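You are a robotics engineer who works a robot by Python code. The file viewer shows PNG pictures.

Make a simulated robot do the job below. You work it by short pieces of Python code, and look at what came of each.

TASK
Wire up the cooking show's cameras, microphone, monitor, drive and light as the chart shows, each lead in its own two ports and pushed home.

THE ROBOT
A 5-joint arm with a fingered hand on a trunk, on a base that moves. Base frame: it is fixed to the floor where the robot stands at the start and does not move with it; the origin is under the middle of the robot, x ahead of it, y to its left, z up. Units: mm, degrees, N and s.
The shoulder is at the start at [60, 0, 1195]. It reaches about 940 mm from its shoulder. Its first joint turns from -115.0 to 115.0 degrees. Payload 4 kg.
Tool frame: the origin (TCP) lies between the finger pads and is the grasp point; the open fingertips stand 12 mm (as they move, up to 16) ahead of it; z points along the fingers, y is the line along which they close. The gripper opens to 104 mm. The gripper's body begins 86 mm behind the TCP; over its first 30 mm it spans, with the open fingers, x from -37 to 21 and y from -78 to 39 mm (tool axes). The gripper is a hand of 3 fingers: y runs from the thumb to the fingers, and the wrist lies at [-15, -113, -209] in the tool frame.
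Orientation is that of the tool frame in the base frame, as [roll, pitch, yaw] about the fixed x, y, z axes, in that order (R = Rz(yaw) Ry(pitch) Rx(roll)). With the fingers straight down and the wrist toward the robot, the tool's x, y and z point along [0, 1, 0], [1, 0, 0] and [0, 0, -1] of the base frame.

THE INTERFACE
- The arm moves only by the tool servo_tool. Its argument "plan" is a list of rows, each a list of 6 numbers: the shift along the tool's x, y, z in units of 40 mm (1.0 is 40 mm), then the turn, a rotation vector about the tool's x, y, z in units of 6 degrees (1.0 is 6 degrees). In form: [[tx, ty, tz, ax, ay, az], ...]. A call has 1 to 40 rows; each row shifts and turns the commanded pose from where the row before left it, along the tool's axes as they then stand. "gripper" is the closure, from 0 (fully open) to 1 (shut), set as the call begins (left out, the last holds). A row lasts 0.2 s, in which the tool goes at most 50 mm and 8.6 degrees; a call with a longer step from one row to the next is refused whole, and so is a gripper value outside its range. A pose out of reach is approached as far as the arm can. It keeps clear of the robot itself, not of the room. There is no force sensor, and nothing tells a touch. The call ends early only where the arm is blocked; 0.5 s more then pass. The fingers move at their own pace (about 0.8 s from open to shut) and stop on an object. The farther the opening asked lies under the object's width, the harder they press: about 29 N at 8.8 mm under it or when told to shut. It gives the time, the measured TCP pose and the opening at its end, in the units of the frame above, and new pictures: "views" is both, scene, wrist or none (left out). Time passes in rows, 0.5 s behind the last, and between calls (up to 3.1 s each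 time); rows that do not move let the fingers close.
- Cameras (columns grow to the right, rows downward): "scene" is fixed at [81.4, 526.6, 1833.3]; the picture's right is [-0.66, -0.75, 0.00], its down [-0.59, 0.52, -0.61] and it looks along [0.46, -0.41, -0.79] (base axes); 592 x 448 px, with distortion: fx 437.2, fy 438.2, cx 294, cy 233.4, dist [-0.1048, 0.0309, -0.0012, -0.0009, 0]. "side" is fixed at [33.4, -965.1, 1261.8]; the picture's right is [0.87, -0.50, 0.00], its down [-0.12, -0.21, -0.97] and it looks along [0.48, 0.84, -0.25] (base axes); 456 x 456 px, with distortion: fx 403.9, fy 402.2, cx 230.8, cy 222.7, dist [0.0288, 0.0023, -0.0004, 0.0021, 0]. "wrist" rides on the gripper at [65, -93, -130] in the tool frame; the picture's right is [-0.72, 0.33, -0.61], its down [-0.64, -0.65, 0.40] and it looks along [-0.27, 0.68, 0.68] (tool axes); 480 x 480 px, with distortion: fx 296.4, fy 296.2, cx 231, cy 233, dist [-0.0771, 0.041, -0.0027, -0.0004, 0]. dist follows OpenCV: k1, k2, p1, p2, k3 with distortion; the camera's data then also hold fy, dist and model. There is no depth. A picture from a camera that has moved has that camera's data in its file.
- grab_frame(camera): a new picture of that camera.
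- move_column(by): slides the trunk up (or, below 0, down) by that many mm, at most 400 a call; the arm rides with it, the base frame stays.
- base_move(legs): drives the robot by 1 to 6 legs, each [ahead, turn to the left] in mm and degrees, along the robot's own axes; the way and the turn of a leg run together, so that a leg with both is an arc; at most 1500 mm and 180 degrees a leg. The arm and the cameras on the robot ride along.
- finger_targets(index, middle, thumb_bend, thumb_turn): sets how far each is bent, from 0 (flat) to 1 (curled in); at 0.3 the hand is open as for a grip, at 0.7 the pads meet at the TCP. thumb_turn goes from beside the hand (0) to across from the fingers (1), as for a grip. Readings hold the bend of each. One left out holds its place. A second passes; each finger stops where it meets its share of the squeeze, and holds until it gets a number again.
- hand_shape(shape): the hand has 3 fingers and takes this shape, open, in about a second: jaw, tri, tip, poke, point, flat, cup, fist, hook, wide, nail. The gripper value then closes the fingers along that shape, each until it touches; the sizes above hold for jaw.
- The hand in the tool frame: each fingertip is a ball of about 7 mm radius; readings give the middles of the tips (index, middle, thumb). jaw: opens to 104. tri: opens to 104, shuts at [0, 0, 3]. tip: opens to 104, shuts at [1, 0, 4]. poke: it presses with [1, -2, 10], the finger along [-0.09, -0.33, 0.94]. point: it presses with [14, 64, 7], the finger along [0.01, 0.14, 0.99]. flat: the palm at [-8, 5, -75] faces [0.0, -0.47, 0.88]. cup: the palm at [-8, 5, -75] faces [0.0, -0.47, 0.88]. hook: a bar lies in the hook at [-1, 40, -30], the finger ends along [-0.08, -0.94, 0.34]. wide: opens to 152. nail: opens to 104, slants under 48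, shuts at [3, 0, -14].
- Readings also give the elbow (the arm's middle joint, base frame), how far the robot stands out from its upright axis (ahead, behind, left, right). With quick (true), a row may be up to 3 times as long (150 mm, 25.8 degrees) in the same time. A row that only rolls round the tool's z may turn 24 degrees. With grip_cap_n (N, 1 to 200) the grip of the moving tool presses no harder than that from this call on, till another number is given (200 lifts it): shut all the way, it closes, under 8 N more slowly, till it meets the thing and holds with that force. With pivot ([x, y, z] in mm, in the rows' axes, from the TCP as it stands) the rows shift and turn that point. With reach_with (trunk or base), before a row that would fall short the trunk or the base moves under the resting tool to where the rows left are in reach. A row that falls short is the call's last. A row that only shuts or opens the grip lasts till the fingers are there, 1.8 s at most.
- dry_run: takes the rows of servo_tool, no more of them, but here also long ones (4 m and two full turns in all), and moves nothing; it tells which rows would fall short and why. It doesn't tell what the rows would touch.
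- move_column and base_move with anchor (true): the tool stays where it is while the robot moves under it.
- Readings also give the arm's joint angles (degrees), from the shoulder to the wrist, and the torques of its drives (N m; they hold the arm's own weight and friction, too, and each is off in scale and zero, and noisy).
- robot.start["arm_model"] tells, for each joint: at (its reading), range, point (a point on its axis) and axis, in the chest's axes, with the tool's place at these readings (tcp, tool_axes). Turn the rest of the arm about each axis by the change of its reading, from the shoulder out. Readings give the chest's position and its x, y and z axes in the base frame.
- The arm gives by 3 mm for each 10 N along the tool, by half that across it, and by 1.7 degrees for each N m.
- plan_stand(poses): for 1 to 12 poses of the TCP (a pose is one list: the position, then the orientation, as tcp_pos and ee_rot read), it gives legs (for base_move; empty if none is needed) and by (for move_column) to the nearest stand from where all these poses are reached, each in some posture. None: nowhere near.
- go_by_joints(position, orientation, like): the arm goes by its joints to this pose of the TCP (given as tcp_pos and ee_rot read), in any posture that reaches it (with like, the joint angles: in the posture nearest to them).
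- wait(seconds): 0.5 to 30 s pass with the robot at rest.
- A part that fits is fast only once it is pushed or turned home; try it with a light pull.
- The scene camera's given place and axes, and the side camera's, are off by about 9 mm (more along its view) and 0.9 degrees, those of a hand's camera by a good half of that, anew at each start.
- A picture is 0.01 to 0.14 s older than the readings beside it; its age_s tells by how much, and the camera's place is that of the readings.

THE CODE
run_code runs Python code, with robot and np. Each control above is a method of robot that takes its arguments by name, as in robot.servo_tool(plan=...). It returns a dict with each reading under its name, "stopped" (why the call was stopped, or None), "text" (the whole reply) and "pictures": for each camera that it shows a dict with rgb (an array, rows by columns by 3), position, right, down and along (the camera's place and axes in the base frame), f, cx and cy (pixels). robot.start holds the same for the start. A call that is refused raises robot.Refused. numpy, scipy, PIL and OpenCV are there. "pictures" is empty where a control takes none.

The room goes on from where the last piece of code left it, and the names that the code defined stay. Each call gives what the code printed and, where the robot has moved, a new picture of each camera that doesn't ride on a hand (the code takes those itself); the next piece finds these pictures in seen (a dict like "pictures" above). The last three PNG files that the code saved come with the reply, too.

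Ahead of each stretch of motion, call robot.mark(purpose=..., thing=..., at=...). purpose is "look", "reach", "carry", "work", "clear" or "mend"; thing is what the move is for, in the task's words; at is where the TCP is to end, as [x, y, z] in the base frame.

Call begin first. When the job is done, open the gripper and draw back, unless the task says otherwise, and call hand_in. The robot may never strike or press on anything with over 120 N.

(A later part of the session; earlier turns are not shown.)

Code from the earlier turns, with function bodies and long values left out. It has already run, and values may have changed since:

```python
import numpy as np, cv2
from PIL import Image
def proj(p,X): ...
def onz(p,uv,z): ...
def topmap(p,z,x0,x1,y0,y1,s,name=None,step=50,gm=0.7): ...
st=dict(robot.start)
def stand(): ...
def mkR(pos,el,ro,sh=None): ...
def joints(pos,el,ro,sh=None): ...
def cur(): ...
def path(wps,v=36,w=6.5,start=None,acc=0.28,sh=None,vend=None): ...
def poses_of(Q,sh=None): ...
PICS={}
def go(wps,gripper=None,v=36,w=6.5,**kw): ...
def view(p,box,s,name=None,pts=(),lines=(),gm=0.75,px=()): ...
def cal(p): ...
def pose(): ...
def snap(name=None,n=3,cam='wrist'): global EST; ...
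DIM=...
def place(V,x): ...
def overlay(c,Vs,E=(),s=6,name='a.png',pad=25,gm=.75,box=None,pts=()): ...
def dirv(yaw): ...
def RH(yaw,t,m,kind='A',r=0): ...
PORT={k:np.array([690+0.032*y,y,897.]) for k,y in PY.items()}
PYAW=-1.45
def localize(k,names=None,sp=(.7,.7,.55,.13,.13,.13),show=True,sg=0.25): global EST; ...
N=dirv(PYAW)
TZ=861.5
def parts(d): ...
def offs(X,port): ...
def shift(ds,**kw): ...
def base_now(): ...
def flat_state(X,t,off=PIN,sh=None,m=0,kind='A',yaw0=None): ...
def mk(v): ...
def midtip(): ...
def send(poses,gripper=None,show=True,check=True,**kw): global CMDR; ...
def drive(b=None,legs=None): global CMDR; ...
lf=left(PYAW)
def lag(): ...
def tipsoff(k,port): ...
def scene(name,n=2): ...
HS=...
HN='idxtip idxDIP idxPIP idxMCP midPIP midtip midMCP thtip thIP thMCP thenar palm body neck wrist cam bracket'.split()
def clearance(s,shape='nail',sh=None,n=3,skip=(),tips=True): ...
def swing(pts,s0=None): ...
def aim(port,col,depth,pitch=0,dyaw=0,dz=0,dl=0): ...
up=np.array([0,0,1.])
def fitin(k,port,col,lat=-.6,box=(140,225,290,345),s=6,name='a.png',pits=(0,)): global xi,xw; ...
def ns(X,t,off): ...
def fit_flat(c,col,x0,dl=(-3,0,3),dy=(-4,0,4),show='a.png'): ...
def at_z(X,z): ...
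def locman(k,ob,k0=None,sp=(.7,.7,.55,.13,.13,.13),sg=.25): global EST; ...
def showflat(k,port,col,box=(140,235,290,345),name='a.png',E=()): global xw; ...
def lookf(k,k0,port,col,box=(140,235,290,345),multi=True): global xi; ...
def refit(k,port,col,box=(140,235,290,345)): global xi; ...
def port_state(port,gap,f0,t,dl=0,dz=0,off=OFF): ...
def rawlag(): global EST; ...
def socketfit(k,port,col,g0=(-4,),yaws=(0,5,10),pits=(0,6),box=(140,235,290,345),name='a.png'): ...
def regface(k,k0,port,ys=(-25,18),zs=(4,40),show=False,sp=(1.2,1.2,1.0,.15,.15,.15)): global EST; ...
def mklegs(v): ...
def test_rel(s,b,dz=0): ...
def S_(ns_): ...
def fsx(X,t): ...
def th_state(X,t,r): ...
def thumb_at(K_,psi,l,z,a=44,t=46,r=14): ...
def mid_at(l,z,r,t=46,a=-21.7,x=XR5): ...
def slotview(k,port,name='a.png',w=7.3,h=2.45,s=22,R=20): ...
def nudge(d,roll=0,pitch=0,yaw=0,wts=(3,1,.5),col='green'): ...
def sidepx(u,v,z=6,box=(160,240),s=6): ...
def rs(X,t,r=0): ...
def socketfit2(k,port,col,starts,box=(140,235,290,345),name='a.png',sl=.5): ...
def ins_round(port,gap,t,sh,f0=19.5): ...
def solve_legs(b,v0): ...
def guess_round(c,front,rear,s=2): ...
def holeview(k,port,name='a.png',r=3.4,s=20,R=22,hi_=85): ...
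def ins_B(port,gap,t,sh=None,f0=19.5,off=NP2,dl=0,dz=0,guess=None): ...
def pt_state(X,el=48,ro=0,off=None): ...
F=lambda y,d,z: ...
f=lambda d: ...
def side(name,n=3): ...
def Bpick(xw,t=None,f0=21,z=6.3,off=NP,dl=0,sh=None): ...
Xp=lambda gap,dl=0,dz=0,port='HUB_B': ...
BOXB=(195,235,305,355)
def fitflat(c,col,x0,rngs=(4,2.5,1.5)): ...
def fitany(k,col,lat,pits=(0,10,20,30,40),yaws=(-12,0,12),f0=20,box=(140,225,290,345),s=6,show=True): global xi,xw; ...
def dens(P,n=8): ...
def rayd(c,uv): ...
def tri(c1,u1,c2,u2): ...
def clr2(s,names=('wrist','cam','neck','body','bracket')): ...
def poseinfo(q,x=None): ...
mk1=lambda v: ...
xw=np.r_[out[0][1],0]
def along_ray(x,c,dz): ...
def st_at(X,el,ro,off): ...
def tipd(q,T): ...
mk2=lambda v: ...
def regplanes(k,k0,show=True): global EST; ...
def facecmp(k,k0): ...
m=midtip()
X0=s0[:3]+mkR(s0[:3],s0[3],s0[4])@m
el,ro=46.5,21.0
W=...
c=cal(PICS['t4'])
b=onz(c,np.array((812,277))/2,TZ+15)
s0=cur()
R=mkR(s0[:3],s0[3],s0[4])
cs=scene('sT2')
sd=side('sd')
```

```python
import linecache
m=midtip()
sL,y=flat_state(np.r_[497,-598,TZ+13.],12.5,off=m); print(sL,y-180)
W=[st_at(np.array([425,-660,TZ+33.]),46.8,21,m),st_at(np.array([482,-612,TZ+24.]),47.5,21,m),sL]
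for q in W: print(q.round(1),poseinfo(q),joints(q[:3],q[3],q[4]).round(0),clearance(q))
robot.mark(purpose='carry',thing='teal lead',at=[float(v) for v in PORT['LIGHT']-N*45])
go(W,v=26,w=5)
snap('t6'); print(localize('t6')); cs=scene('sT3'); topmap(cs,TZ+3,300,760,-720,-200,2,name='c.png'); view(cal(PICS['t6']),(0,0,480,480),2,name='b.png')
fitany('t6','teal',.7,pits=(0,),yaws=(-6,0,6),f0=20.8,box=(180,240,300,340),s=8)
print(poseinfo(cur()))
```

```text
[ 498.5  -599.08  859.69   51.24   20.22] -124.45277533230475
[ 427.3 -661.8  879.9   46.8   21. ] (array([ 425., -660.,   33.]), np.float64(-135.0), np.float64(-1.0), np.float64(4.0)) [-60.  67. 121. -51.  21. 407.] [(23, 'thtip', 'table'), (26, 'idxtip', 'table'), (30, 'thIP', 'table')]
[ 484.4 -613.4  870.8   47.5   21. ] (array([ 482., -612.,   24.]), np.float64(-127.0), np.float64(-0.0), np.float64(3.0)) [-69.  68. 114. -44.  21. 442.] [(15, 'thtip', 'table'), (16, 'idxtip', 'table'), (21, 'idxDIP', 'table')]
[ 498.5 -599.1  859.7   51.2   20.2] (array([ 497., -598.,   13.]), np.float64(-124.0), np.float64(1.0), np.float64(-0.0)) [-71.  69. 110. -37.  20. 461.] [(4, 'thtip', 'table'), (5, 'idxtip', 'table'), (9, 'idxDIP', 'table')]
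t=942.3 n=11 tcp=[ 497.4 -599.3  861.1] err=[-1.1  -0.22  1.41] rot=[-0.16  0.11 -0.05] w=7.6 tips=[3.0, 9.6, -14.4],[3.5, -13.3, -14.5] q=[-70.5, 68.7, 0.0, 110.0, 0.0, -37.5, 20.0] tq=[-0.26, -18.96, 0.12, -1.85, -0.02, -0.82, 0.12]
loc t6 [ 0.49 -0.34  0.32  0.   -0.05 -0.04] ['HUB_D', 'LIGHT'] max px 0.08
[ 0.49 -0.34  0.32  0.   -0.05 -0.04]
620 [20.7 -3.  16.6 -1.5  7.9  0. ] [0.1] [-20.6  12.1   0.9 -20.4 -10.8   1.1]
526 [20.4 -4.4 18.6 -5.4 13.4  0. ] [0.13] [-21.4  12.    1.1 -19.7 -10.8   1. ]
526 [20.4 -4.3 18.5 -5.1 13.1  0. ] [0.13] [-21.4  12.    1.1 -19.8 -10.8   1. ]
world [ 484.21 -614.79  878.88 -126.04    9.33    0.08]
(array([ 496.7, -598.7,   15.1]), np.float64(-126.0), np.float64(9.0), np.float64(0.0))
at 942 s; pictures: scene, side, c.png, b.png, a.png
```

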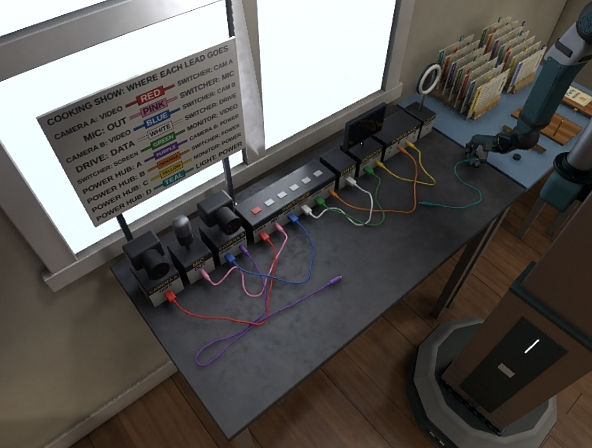

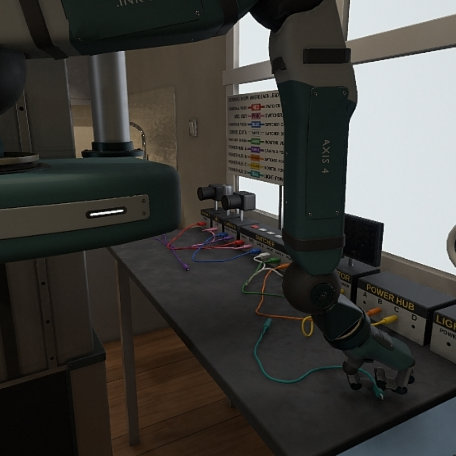

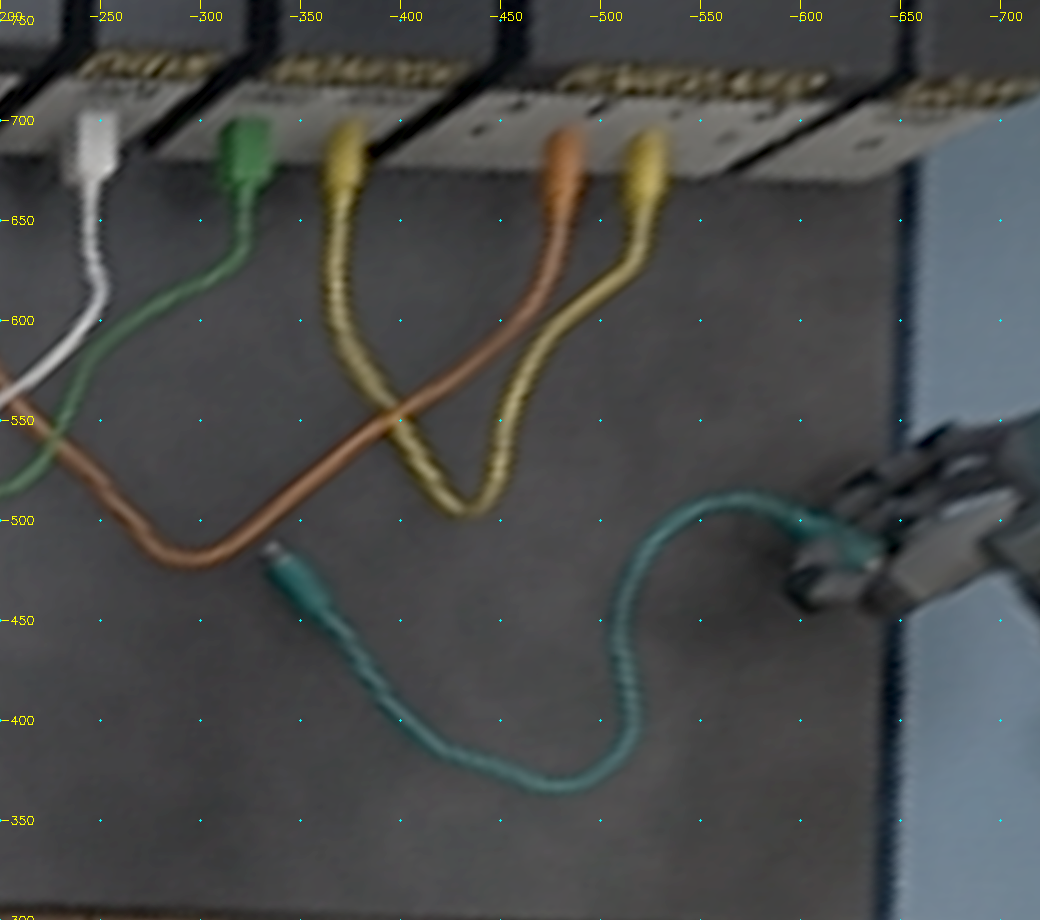

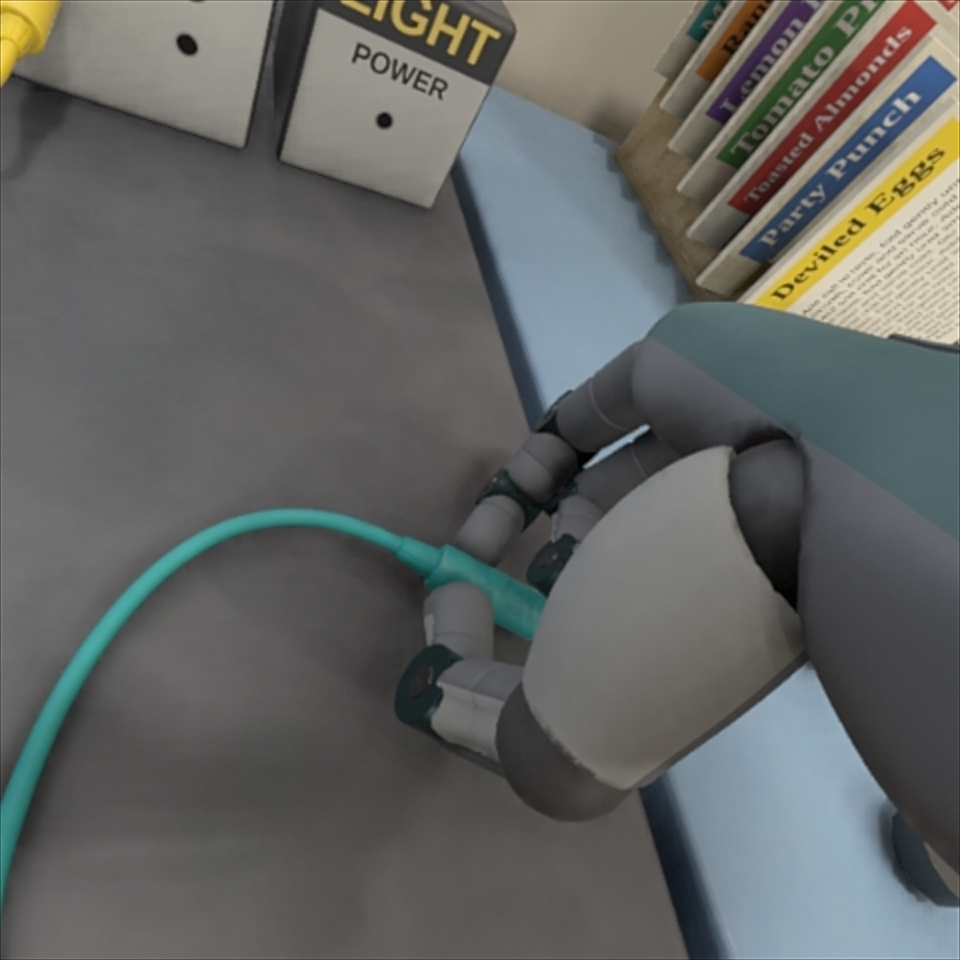

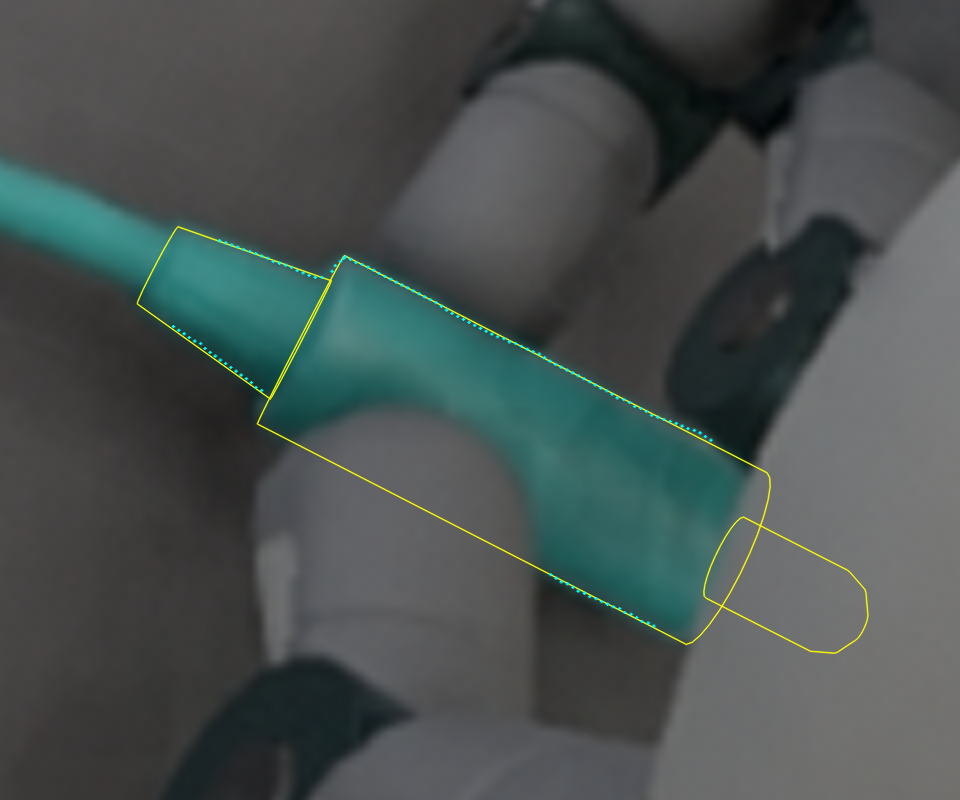

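```python
m=midtip(); P_,R_=pose(); X0=P_+R_@m; X0[2]=TZ+6.6
Wl=[flat_state(X0+up*1.6,12.5,off=m)[0],flat_state(X0,10,off=m)[0]]
Wc=[]
for u,t in ((.33,3),(.67,17),(1,31)):
    s,y=flat_state(X0+u*np.array([14,-3,0]),-t,off=m); Wc.append(s); print(y-180)
Q=np.vstack([path(Wl,v=6,w=3)]); Q=np.vstack([Q,path(Wc,v=16,w=6,start=Q[-1])])
G=RH(0,31,0,'B').T; xi=np.r_[m@G+[20.6,-.7,0],0,0,0]
for q in Q: print(q.round(1),clearance(q,n=2),poseinfo(q))
send(poses_of(Q))
snap('t7',2); print(localize('t7')); view(cal(PICS['t7']),(0,0,480,480),2,name='b.png')
fitany('t7','teal',.7,pits=(0,10,20),yaws=(-6,0,6),f0=20.6,box=(180,230,310,360),s=7)
print(poseinfo(cur()),lag())
```

```text
-103.39009336725013
-84.73036385526133
-70.3774897283071
[ 498.2 -599.8  860.8   51.2   20. ] [(5, 'thtip', 'table'), (6, 'idxtip', 'table')] (array([ 496.7, -598.7,   14.1]), np.float64(-125.0), np.float64(-43.0), np.float64(0.0))
[ 498.2 -599.8  858.3   51.2   20.2] [(3, 'idxtip', 'table'), (3, 'thtip', 'table')] (array([ 496.7, -598.7,   11.6]), np.float64(-125.0), np.float64(-43.0), np.float64(0.0))
[ 498.2 -599.8  854.3   51.3   20. ] [(-1, 'idxtip', 'table'), (-1, 'thtip', 'table')] (array([ 496.7, -598.7,    7.6]), np.float64(-124.0), np.float64(-43.0), np.float64(0.0))
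[ 498.1 -600.   853.5   51.6   18. ] [(-2, 'idxtip', 'table'), (-2, 'thtip', 'table')] (array([ 496.7, -598.7,    6.8]), np.float64(-123.0), np.float64(-42.0), np.float64(0.0))
[ 498.  -600.2  853.3   51.8   16.8] [(-2, 'idxtip', 'table'), (-2, 'thtip', 'table')] (array([ 496.7, -598.7,    6.6]), np.float64(-122.0), np.float64(-41.0), np.float64(0.0))
[ 498.  -600.2  853.3   51.9   16.3] [(-2, 'idxtip', 'table'), (-2, 'thtip', 'table')] (array([ 496.7, -598.7,    6.6]), np.float64(-122.0), np.float64(-41.0), np.float64(-0.0))
[ 498.1 -600.4  853.3   52.    15.4] [(-2, 'idxtip', 'table'), (-2, 'thtip', 'table')] (array([ 497. , -598.7,    6.6]), np.float64(-121.0), np.float64(-40.0), np.float64(0.0))
[ 498.5 -600.8  853.3   52.3   13. ] [(-2, 'idxtip', 'table'), (-2, 'thtip', 'table')] (array([ 497.5, -598.9,    6.6]), np.float64(-119.0), np.float64(-39.0), np.float64(0.0))
[ 499.2 -601.5  853.4   52.6    9.2] [(-2, 'idxtip', 'table'), (-2, 'thtip', 'table')] (array([ 498.3, -599. ,    6.6]), np.float64(-115.0), np.float64(-37.0), np.float64(0.0))
[ 500.2 -602.4  853.5   52.8    4. ] [(-2, 'idxtip', 'table'), (-2, 'thtip', 'table')] (array([ 499.4, -599.3,    6.6]), np.float64(-111.0), np.float64(-33.0), np.float64(0.0))
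[ 501.4 -603.4  853.7   52.9   -1.5] [(-2, 'idxtip', 'table'), (-2, 'thtip', 'table')] (array([ 500.6, -599.5,    6.6]), np.float64(-106.0), np.float64(-30.0), np.float64(0.0))
[ 502.7 -604.3  853.9   52.9   -6.9] [(-2, 'idxtip', 'table'), (-2, 'thtip', 'table')] (array([ 501.8, -599.8,    6.6]), np.float64(-102.0), np.float64(-27.0), np.float64(-0.0))
[ 504.1 -605.3  854.2   52.4  -12.3] [(-2, 'idxtip', 'table'), (-2, 'thtip', 'table')] (array([ 502.9, -600. ,    6.6]), np.float64(-97.0), np.float64(-24.0), np.float64(-0.0))
[ 505.7 -606.2  854.5   51.6  -17.7] [(-2, 'idxtip', 'table'), (-2, 'thtip', 'table')] (array([ 504.1, -600.2,    6.6]), np.float64(-93.0), np.float64(-20.0), np.float64(0.0))
[ 507.3 -607.2  854.9   50.6  -23. ] [(-2, 'idxtip', 'table'), (-2, 'thtip', 'table')] (array([ 505.2, -600.5,    6.6]), np.float64(-88.0), np.float64(-17.0), np.float64(0.0))
[ 509.1 -608.1  855.4   49.5  -28.3] [(-2, 'idxtip', 'table'), (-1, 'thtip', 'table')] (array([ 506.4, -600.8,    6.6]), np.float64(-84.0), np.float64(-13.0), np.float64(-0.0))
[ 511.1 -608.9  855.9   48.   -33.6] [(-2, 'idxtip', 'table'), (-1, 'thtip', 'table')] (array([ 507.7, -601. ,    6.6]), np.float64(-79.0), np.float64(-9.0), np.float64(-0.0))
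[ 513.  -609.7  856.5   46.2  -38.4] [(-2, 'idxtip', 'table'), (-1, 'thtip', 'table')] (array([ 508.9, -601.3,    6.6]), np.float64(-75.0), np.float64(-6.0), np.float64(-0.0))
[ 514.5 -610.2  856.9   44.6  -41.9] [(-2, 'idxtip', 'table'), (-1, 'thtip', 'table')] (array([ 509.9, -601.5,    6.6]), np.float64(-73.0), np.float64(-3.0), np.float64(0.0))
[ 515.5 -610.6  857.3   43.6  -44.1] [(-2, 'idxtip', 'table'), (-1, 'thtip', 'table')] (array([ 510.5, -601.6,    6.6]), np.float64(-71.0), np.float64(-1.0), np.float64(0.0))
[ 515.9 -610.7  857.4   43.2  -45. ] [(-2, 'idxtip', 'table'), (-1, 'thtip', 'table')] (array([ 510.7, -601.7,    6.6]), np.float64(-70.0), np.float64(0.0), np.float64(-0.0))
t=946.8 n=21 tcp=[ 514.8 -609.4  857.8] err=[-1.12  1.29  0.41] rot=[ 0.34 -0.06 -0.12] w=7.6 tips=[3.2, 9.1, -13.9],[3.5, -13.3, -14.5] q=[-74.6, 71.6, 0.0, 107.8, 0.0, -46.1, -44.5] tq=[-0.5, -18.17, 0.44, -1.84, 0.0, -0.67, 0.07]
loc t7 [-0.01 -0.13 -0.05 -0.    0.01 -0.01] ['HUB_D'] max px 0.01
[-0.01 -0.13 -0.05 -0.    0.01 -0.01]
813 [10.2 -2.8 11.9 -0.1  4.7  0. ] [0.05] [-20.2  11.9  -0.  -20.7 -10.5   0.4]
769 [10.3 -2.8 11.9 -0.   4.7  0. ] [0.06] [-20.2  11.9  -0.  -20.8 -10.5   0.4]
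762 [10.2 -2.8 11.9 -0.1  4.7  0. ] [0.06] [-20.2  11.9  -0.  -20.7 -10.5   0.4]
world [ 516.18 -620.56  870.16  -70.59    4.49    0.13]
(array([ 510.3, -600.9,    7.5]), np.float64(-71.0), np.float64(5.0), np.float64(0.0)) [ 0.8   0.19 -1.41]
at 947 s; pictures: scene, side, b.png, a.png
```

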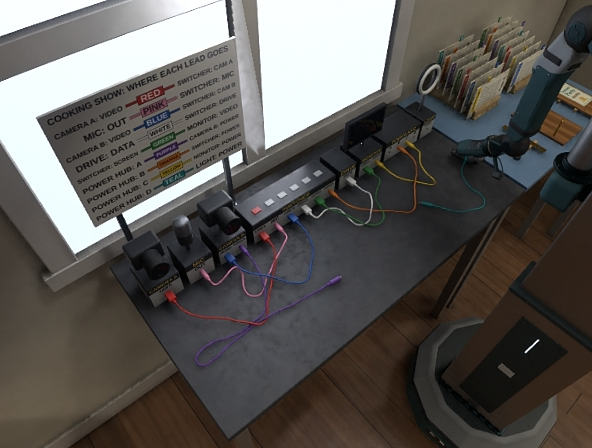

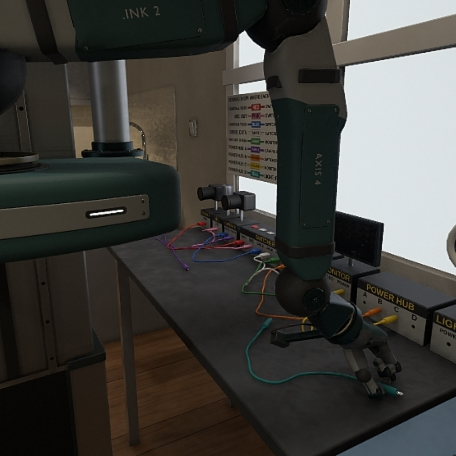

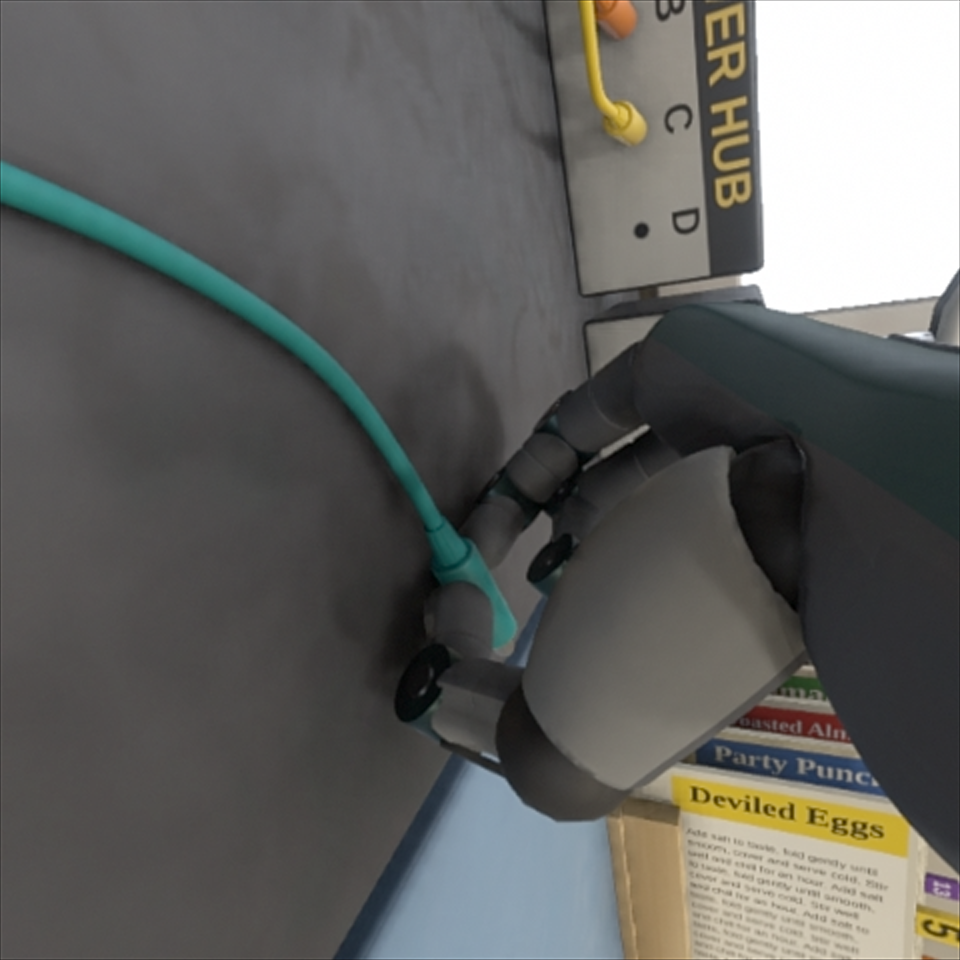

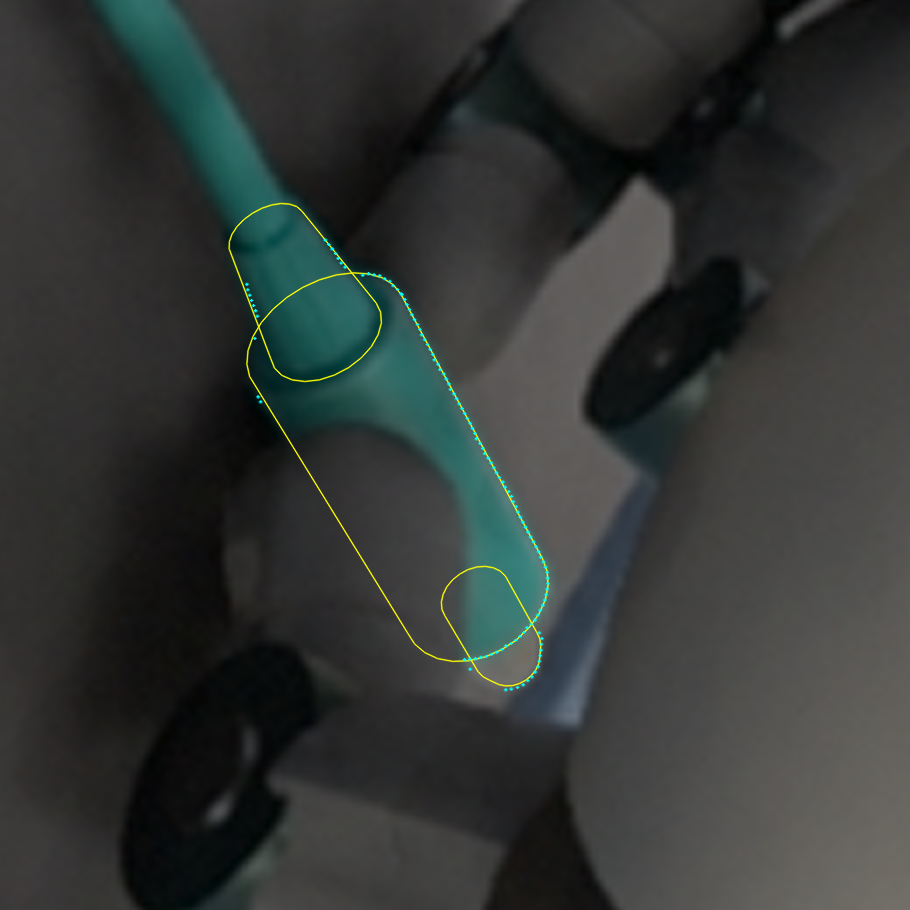

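```python
m=midtip()
Xp=lambda gap,dl=0,dz=0,port='LIGHT': PORT[port]-N*(gap+20.5)+lf*dl+up*dz
Ws=swing([(np.r_[520,-611,TZ+15],-64),(np.r_[550,-618,TZ+26],-42),(np.r_[585,-607,TZ+31],-18),(Xp(46,-1),-4),(Xp(26),PYAW)])
Q=path(Ws,v=18,w=5.5)
for q in Q[::2]: print(q.round(1),clearance(q,n=2),poseinfo(q),joints(q[:3],q[3],q[4]).round(0))
print(len(Q))
q=swing([(Xp(-1),PYAW)],s0=Ws[-1])[0]; print(q,clearance(q,n=5),clr2(q),poseinfo(q),joints(q[:3],q[3],q[4]).round(0))
R=mkR(q[:3],q[3],q[4])
for (pt,r),nm in zip(HS['nail'],HN): print(nm,offs(q[:3]+R@np.array(pt,float),'LIGHT').round(0),r)
```

```text
[ 515.6 -610.6  858.6   44.2  -45. ] [(0, 'idxtip', 'table'), (1, 'thtip', 'table')] (array([ 510.4, -601.7,    7.7]), np.float64(-70.0), np.float64(4.0), np.float64(-1.0)) [-74.  71. 108. -45. -45. 469.]
[ 517.6 -614.6  861.    50.2  -47.4] [(1, 'idxtip', 'table'), (2, 'idxDIP', 'table')] (array([ 513.3, -605.9,   10.6]), np.float64(-69.0), np.float64(2.0), np.float64(-7.0)) [-74.  69. 106. -35. -47. 479.]
[ 524.6 -620.3  865.8   58.3  -53.9] [(3, 'idxDIP', 'table'), (4, 'idxtip', 'table')] (array([ 521.3, -611.7,   15.7]), np.float64(-63.0), np.float64(-0.0), np.float64(-15.0)) [-74.  67. 101. -20. -54. 500.]
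[ 536.4 -624.4  871.1   62.9  -63.2] [(5, 'idxDIP', 'table'), (8, 'idxtip', 'table')] (array([ 532.9, -615.6,   20.8]), np.float64(-54.0), np.float64(-0.0), np.float64(-22.0)) [-75.  67.  96. -11. -63. 519.]
[ 550.1 -626.6  875.5   65.8  -73. ] [(7, 'idxDIP', 'table'), (11, 'idxtip', 'table')] (array([ 545.8, -617.8,   25. ]), np.float64(-45.0), np.float64(-0.0), np.float64(-27.0)) [-75.  68.  92.  -4. -73. 534.]
[ 564.7 -625.2  878.7   67.6  -82.8] [(8, 'idxDIP', 'table'), (13, 'idxPIP', 'table')] (array([ 559.4, -616.6,   27.9]), np.float64(-35.0), np.float64(0.0), np.float64(-31.0)) [-76.  68.  89.   0. -83. 547.]
[ 580.2 -619.6  881.2   68.8  -92.4] [(9, 'idxDIP', 'table'), (12, 'idxPIP', 'table')] (array([ 573.8, -611.4,   30.1]), np.float64(-25.0), np.float64(-0.0), np.float64(-35.0)) [-77.  69.  86.   3. -92. 558.]
[ 597.3 -612.4  882.5   69.2 -102.1] [(8, 'idxDIP', 'table'), (10, 'idxPIP', 'table')] (array([ 589.7, -604.9,   31.2]), np.float64(-15.0), np.float64(0.0), np.float64(-38.0)) [ -78.   70.   83.    6. -102.  568.]
[ 616.4 -603.5  883.2   69.3 -111.5] [(7, 'idxDIP', 'table'), (7, 'idxPIP', 'table')] (array([ 607.7, -596.8,   31.5]), np.float64(-5.0), np.float64(0.0), np.float64(-42.0)) [ -80.   72.   80.    7. -111.  578.]
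[ 637.1 -602.2  883.3   69.2 -114.5] [(7, 'idxDIP', 'table'), (7, 'idxPIP', 'table')] (array([ 628. , -595.8,   31.5]), np.float64(-2.0), np.float64(-0.0), np.float64(-43.0)) [ -80.   74.   75.   10. -115.  595.]
20
[ 667.3  -602.86  883.27   69.19 -114.36] [(2, 'midPIP', 'boxes'), (7, 'idxDIP', 'table'), (7, 'idxPIP', 'table'), (9, 'thtip', 'boxes'), (10, 'idxtip', 'boxes')] [('body', 37.0, 'boxes'), ('neck', 66.0, 'ring'), ('wrist', 71.0, 'ring'), ('cam', 124.0, 'boxes'), ('bracket', 131.0, 'boxes')] (array([ 658.2, -596.5,   31.5]), np.float64(-1.0), np.float64(0.0), np.float64(-43.0)) [ -80.   77.   66.   16. -114.  623.]
idxtip [-19.  10. -10.] 7
idxDIP [-22.  23. -17.] 8
idxPIP [-32.  46. -15.] 10
idxMCP [-51.  58.  18.] 14
midPIP [-13.  33.  -8.] 9
midtip [-24.  25.  28.] 8
midMCP [-33.  64.  25.] 14
thtip [-18.  -9.   8.] 7
thIP [-23. -16.  27.] 10
thMCP [-38.  -3.  52.] 19
thenar [-48.  15.  75.] 22
palm [-47.  57.  51.] 30
body [-56.  44.  96.] 35
neck [-70.  40. 151.] 38
wrist [-89.  43. 210.] 52
cam [-129.  -14.  118.] 21
bracket [-112.    7.  137.] 11
at 947 s; pictures: none, as the robot has not moved
```

```python
robot.mark(purpose='carry',thing='teal lead',at=[float(v) for v in Ws[-1][:3]])
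send(poses_of(Q))
p=snap('t8',3); print(localize('t8'))
Image.fromarray(PICS['t8']['rgb']).resize((960,960),Image.BICUBIC).save('b.png')
_=fitin('t8','LIGHT','teal',lat=.7,box=BOXB,s=8,pits=(0,6,12))
cs=scene('sT4'); topmap(cs,TZ+3,300,760,-720,-200,2,name='c.png');
```

```text
t=951.1 n=20 tcp=[ 641.  -604.   882.9] err=[ 0.69 -1.81 -0.38] rot=[ 0.12 -0.02 -0.05] w=7.5 tips=[3.2, 9.1, -13.9],[3.5, -13.3, -14.5] q=[-80.1, 74.3, 0.0, 73.9, 0.0, 11.0, -114.7] tq=[-0.42, -23.03, 0.2, -5.45, -0.03, -0.2, 0.01]
None
xi [10.24 -2.64 12.35  0.39  7.43  0.  ] [0.1] tips [-20.16  11.87   0.53 -20.83 -10.52   0.98] 
  world [ 653.06 -597.91  893.07    0.74    1.66  -42.85] front [-24.58  -1.51   0.1 ] tip [-15.09  -1.15   0.38] lag [-0.71  1.53 -1.31] []
at 951 s; pictures: scene, side, b.png, a.png, c.png
```

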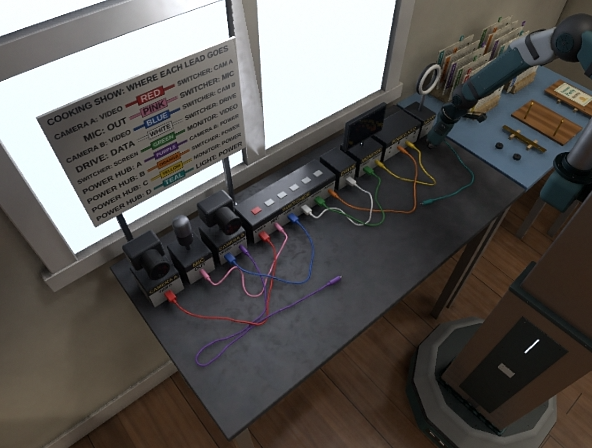

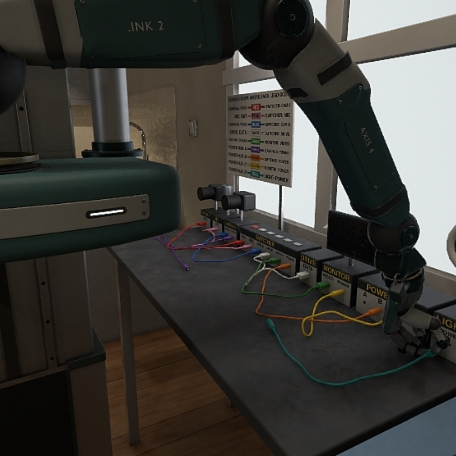

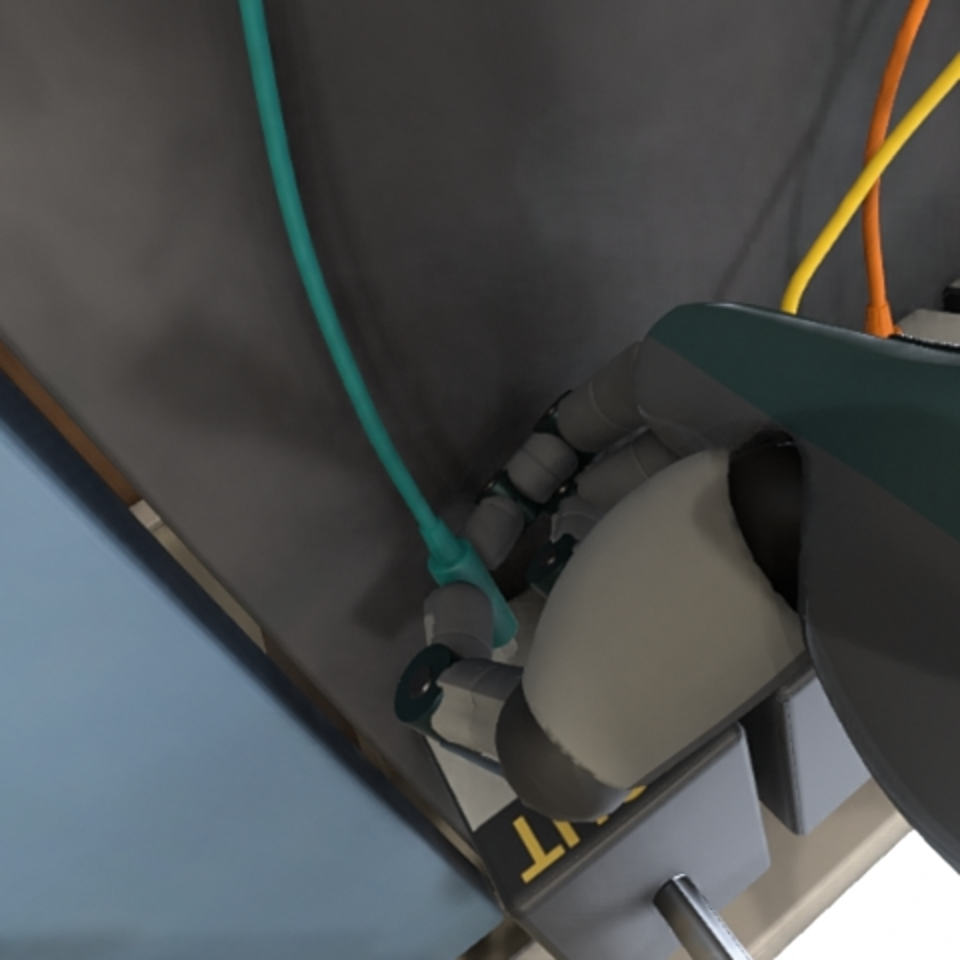

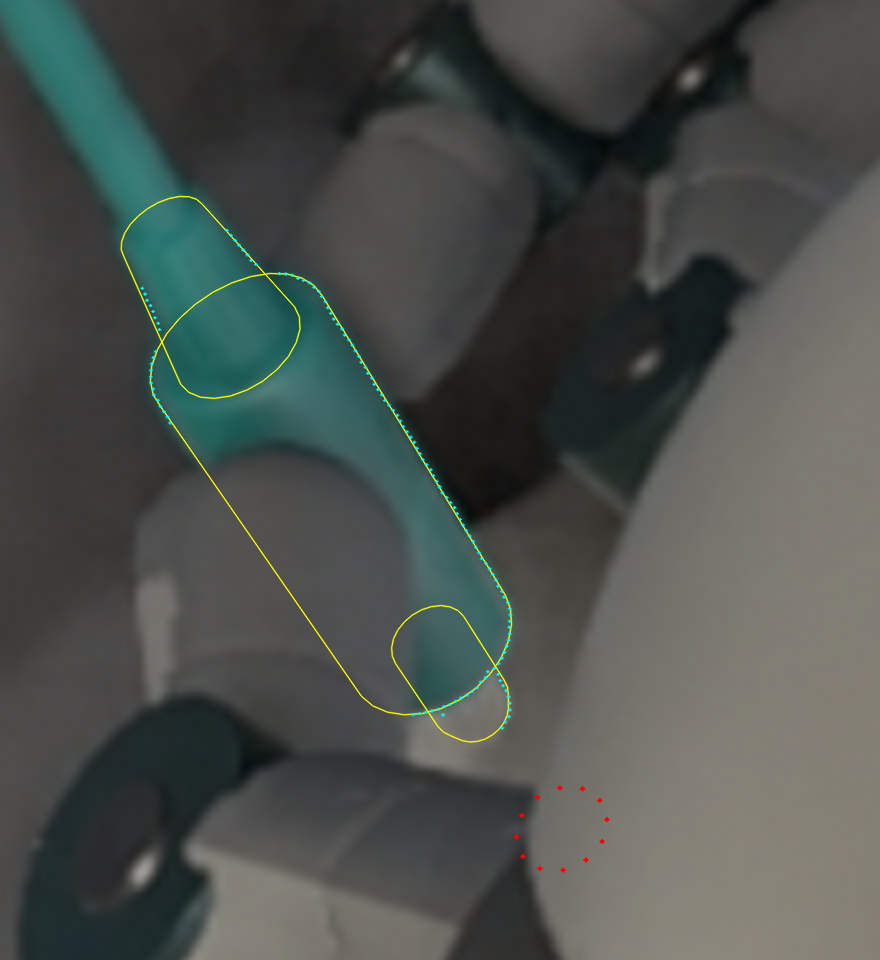

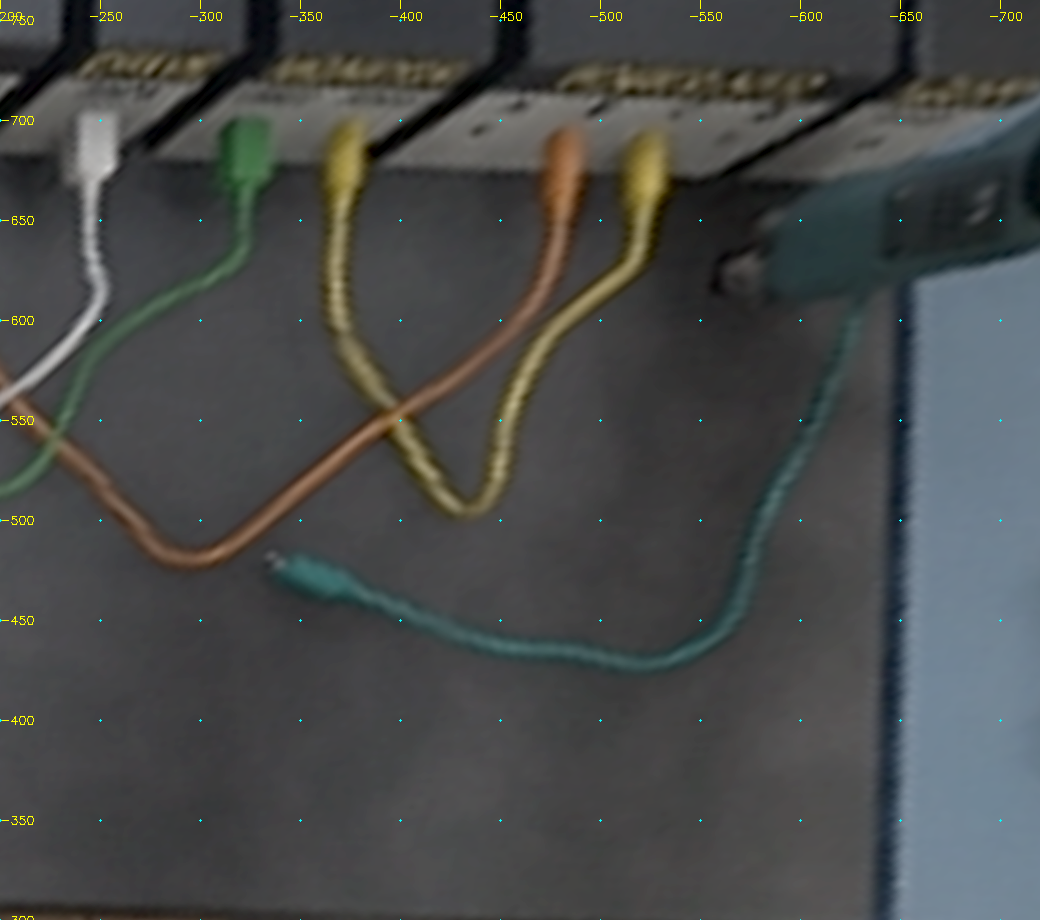

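```python
s=aim('LIGHT','teal',-2.2,pitch=1); print(s-cur(),clearance(s,n=3),clearance(s+np.r_[N*12.3,0,0],n=3))
robot.mark(purpose='work',thing='teal lead',at=[float(v) for v in s[:3]+N*11])
go([s],v=8,w=2.5)
p=snap('t9',4); print(localize('t9'))
_=fitin('t9','LIGHT','teal',lat=.7,box=BOXB,s=8)
holeview('t9','LIGHT',name='b.png',R=18,s=22,hi_=98)
sd_=side('sd120',6)
Vs=[place(V,xw) for V in parts(DIM['barrel'])]
bx=np.array([406,325,456,375])
im1=overlay(sd_,Vs,(),s=14,name=None,box=bx,gm=.55,pts=[PORT[k] for k in PORT]); im2=view(sd_,bx,14,gm=.55)
Image.fromarray(np.hstack([im1,im2])).save('c.png')
```

```text
[12.6   1.79 -0.23  0.79  2.66] [(7, 'idxDIP', 'table'), (7, 'idxPIP', 'table'), (14, 'idxtip', 'table')] [(1, 'midPIP', 'boxes'), (7, 'idxDIP', 'table'), (7, 'idxPIP', 'table')]
t=952.5 n=5 tcp=[ 654.4 -601.1  881.8] err=[ 0.12  0.62 -0.86] rot=[-0.06 -0.11  0.14] w=7.5 tips=[3.2, 9.1, -13.9],[3.5, -13.3, -14.5] q=[-80.4, 76.2, 0.0, 69.0, 0.0, 14.7, -112.3] tq=[-0.75, -23.07, 0.19, -5.79, -0.02, -0.38, 0.1]
None
xi [10.21 -2.8  12.5  -0.15  8.02  0.  ] [0.18] tips [-20.25  11.85   0.6  -20.71 -10.56   1.02] 
  world [ 666.23 -595.86  892.4    -1.24    1.91  -42.04] front [-11.46   0.88  -0.56] tip [-1.97  0.91 -0.25] lag [-0.98  0.51 -0.45] []
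at 952 s; pictures: scene, side, a.png, b.png, c.png
```

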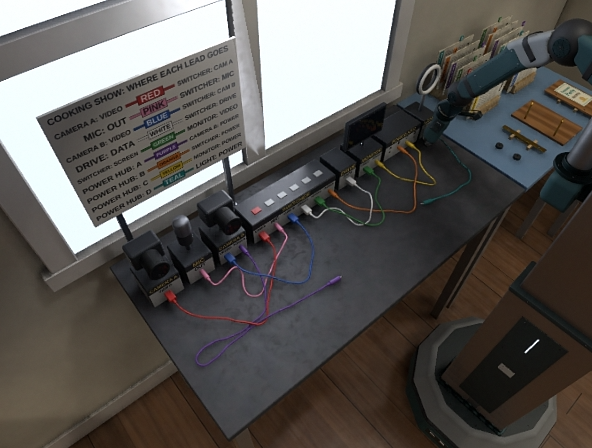

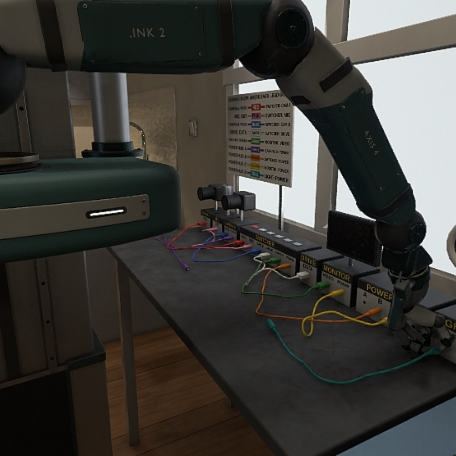

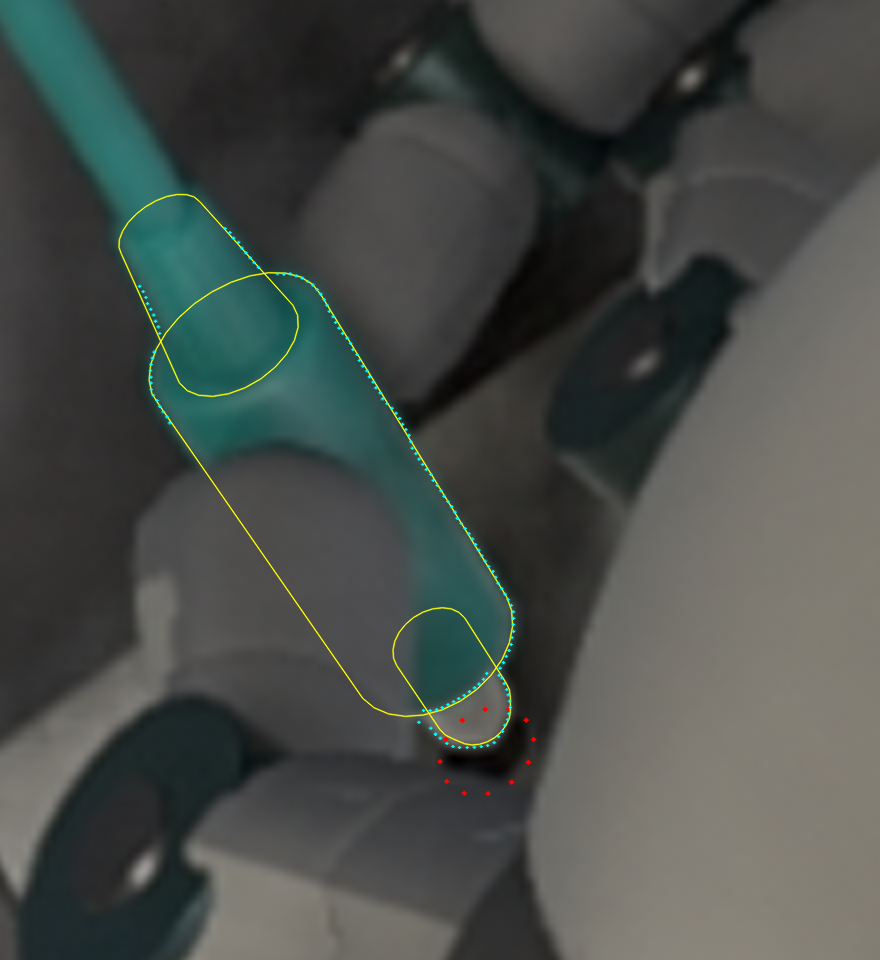

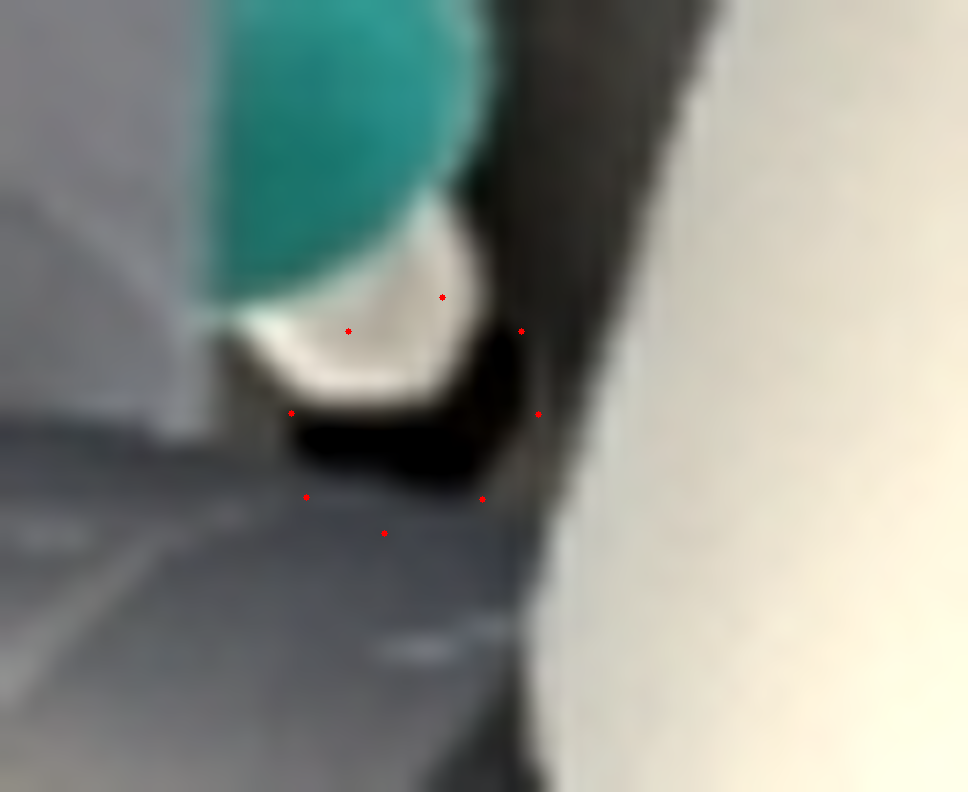

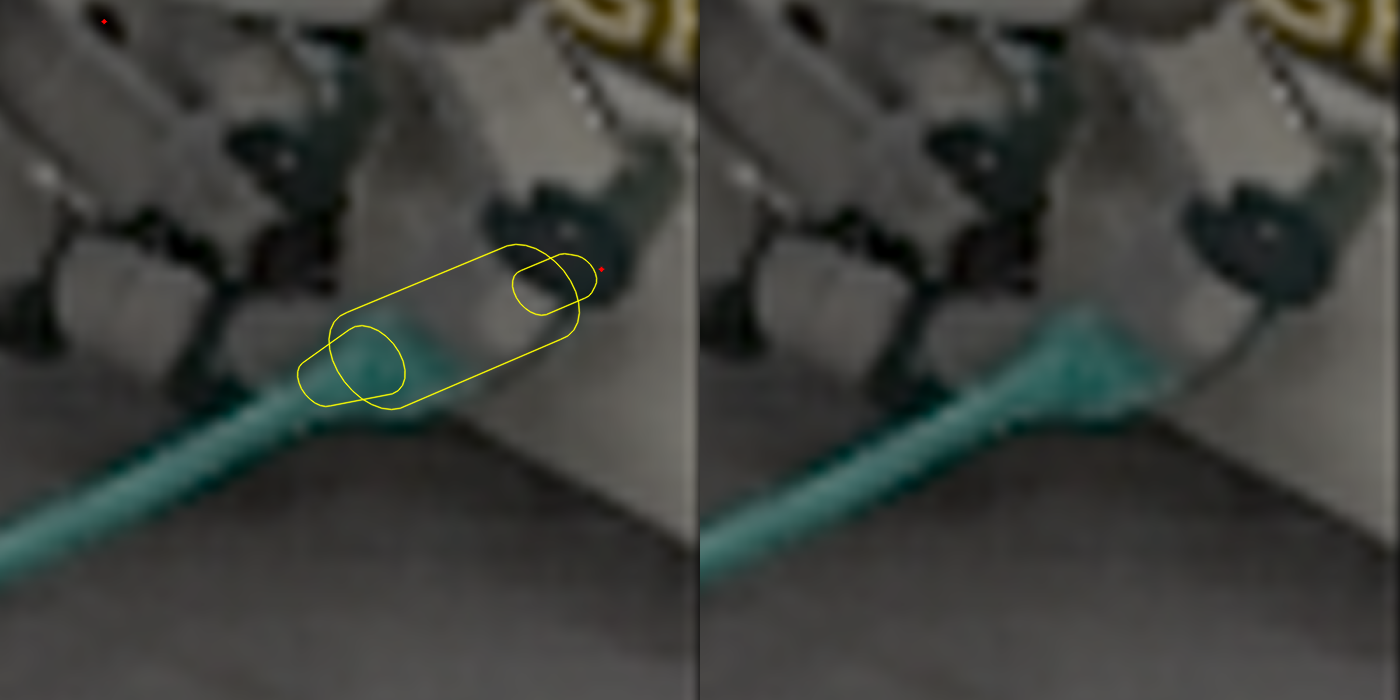

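```python
d0=-lf*.95+up*.2
shift([d0+N*1.2,d0+N*4,d0+N*6.6],grip_cap_n=6)
p=snap('t10',3); print(localize('t10'))
_=fitin('t10','LIGHT','teal',lat=.7,box=BOXB,s=8)
holeview('t10','LIGHT',name='b.png',R=18,s=22,hi_=98); print(tipsoff('t10','LIGHT'))
```

```text
t=953.3 n=3 tcp=[ 658.9 -603.2  882. ] err=[-2.27 -1.2  -0.22] rot=[ 0.01 -0.   -0.06] w=7.5 tips=[3.7, 9.8, -14.3],[3.5, -13.3, -14.5] q=[-80.4, 76.9, 0.0, 67.1, 0.0, 15.8, -112.3] tq=[-0.18, -24.96, 0.12, -6.73, -0.01, -0.92, -0.04]
None
xi [  5.97  -8.59  17.01 -19.96  25.01  -0.  ] [0.11] tips [-22.56  11.65   3.18 -15.24 -10.04   0.07] 
  world [ 667.18 -598.35  900.03   -3.03   27.27  -47.34] front [-10.45  -1.59   7.07] tip [-2.01 -1.82 11.42] lag [ 0.77  0.98 -0.78] []
[[-27.3, 9.1, -9.0], [-27.6, -7.9, 6.7]]
at 953 s; pictures: scene, side, a.png, b.png
```

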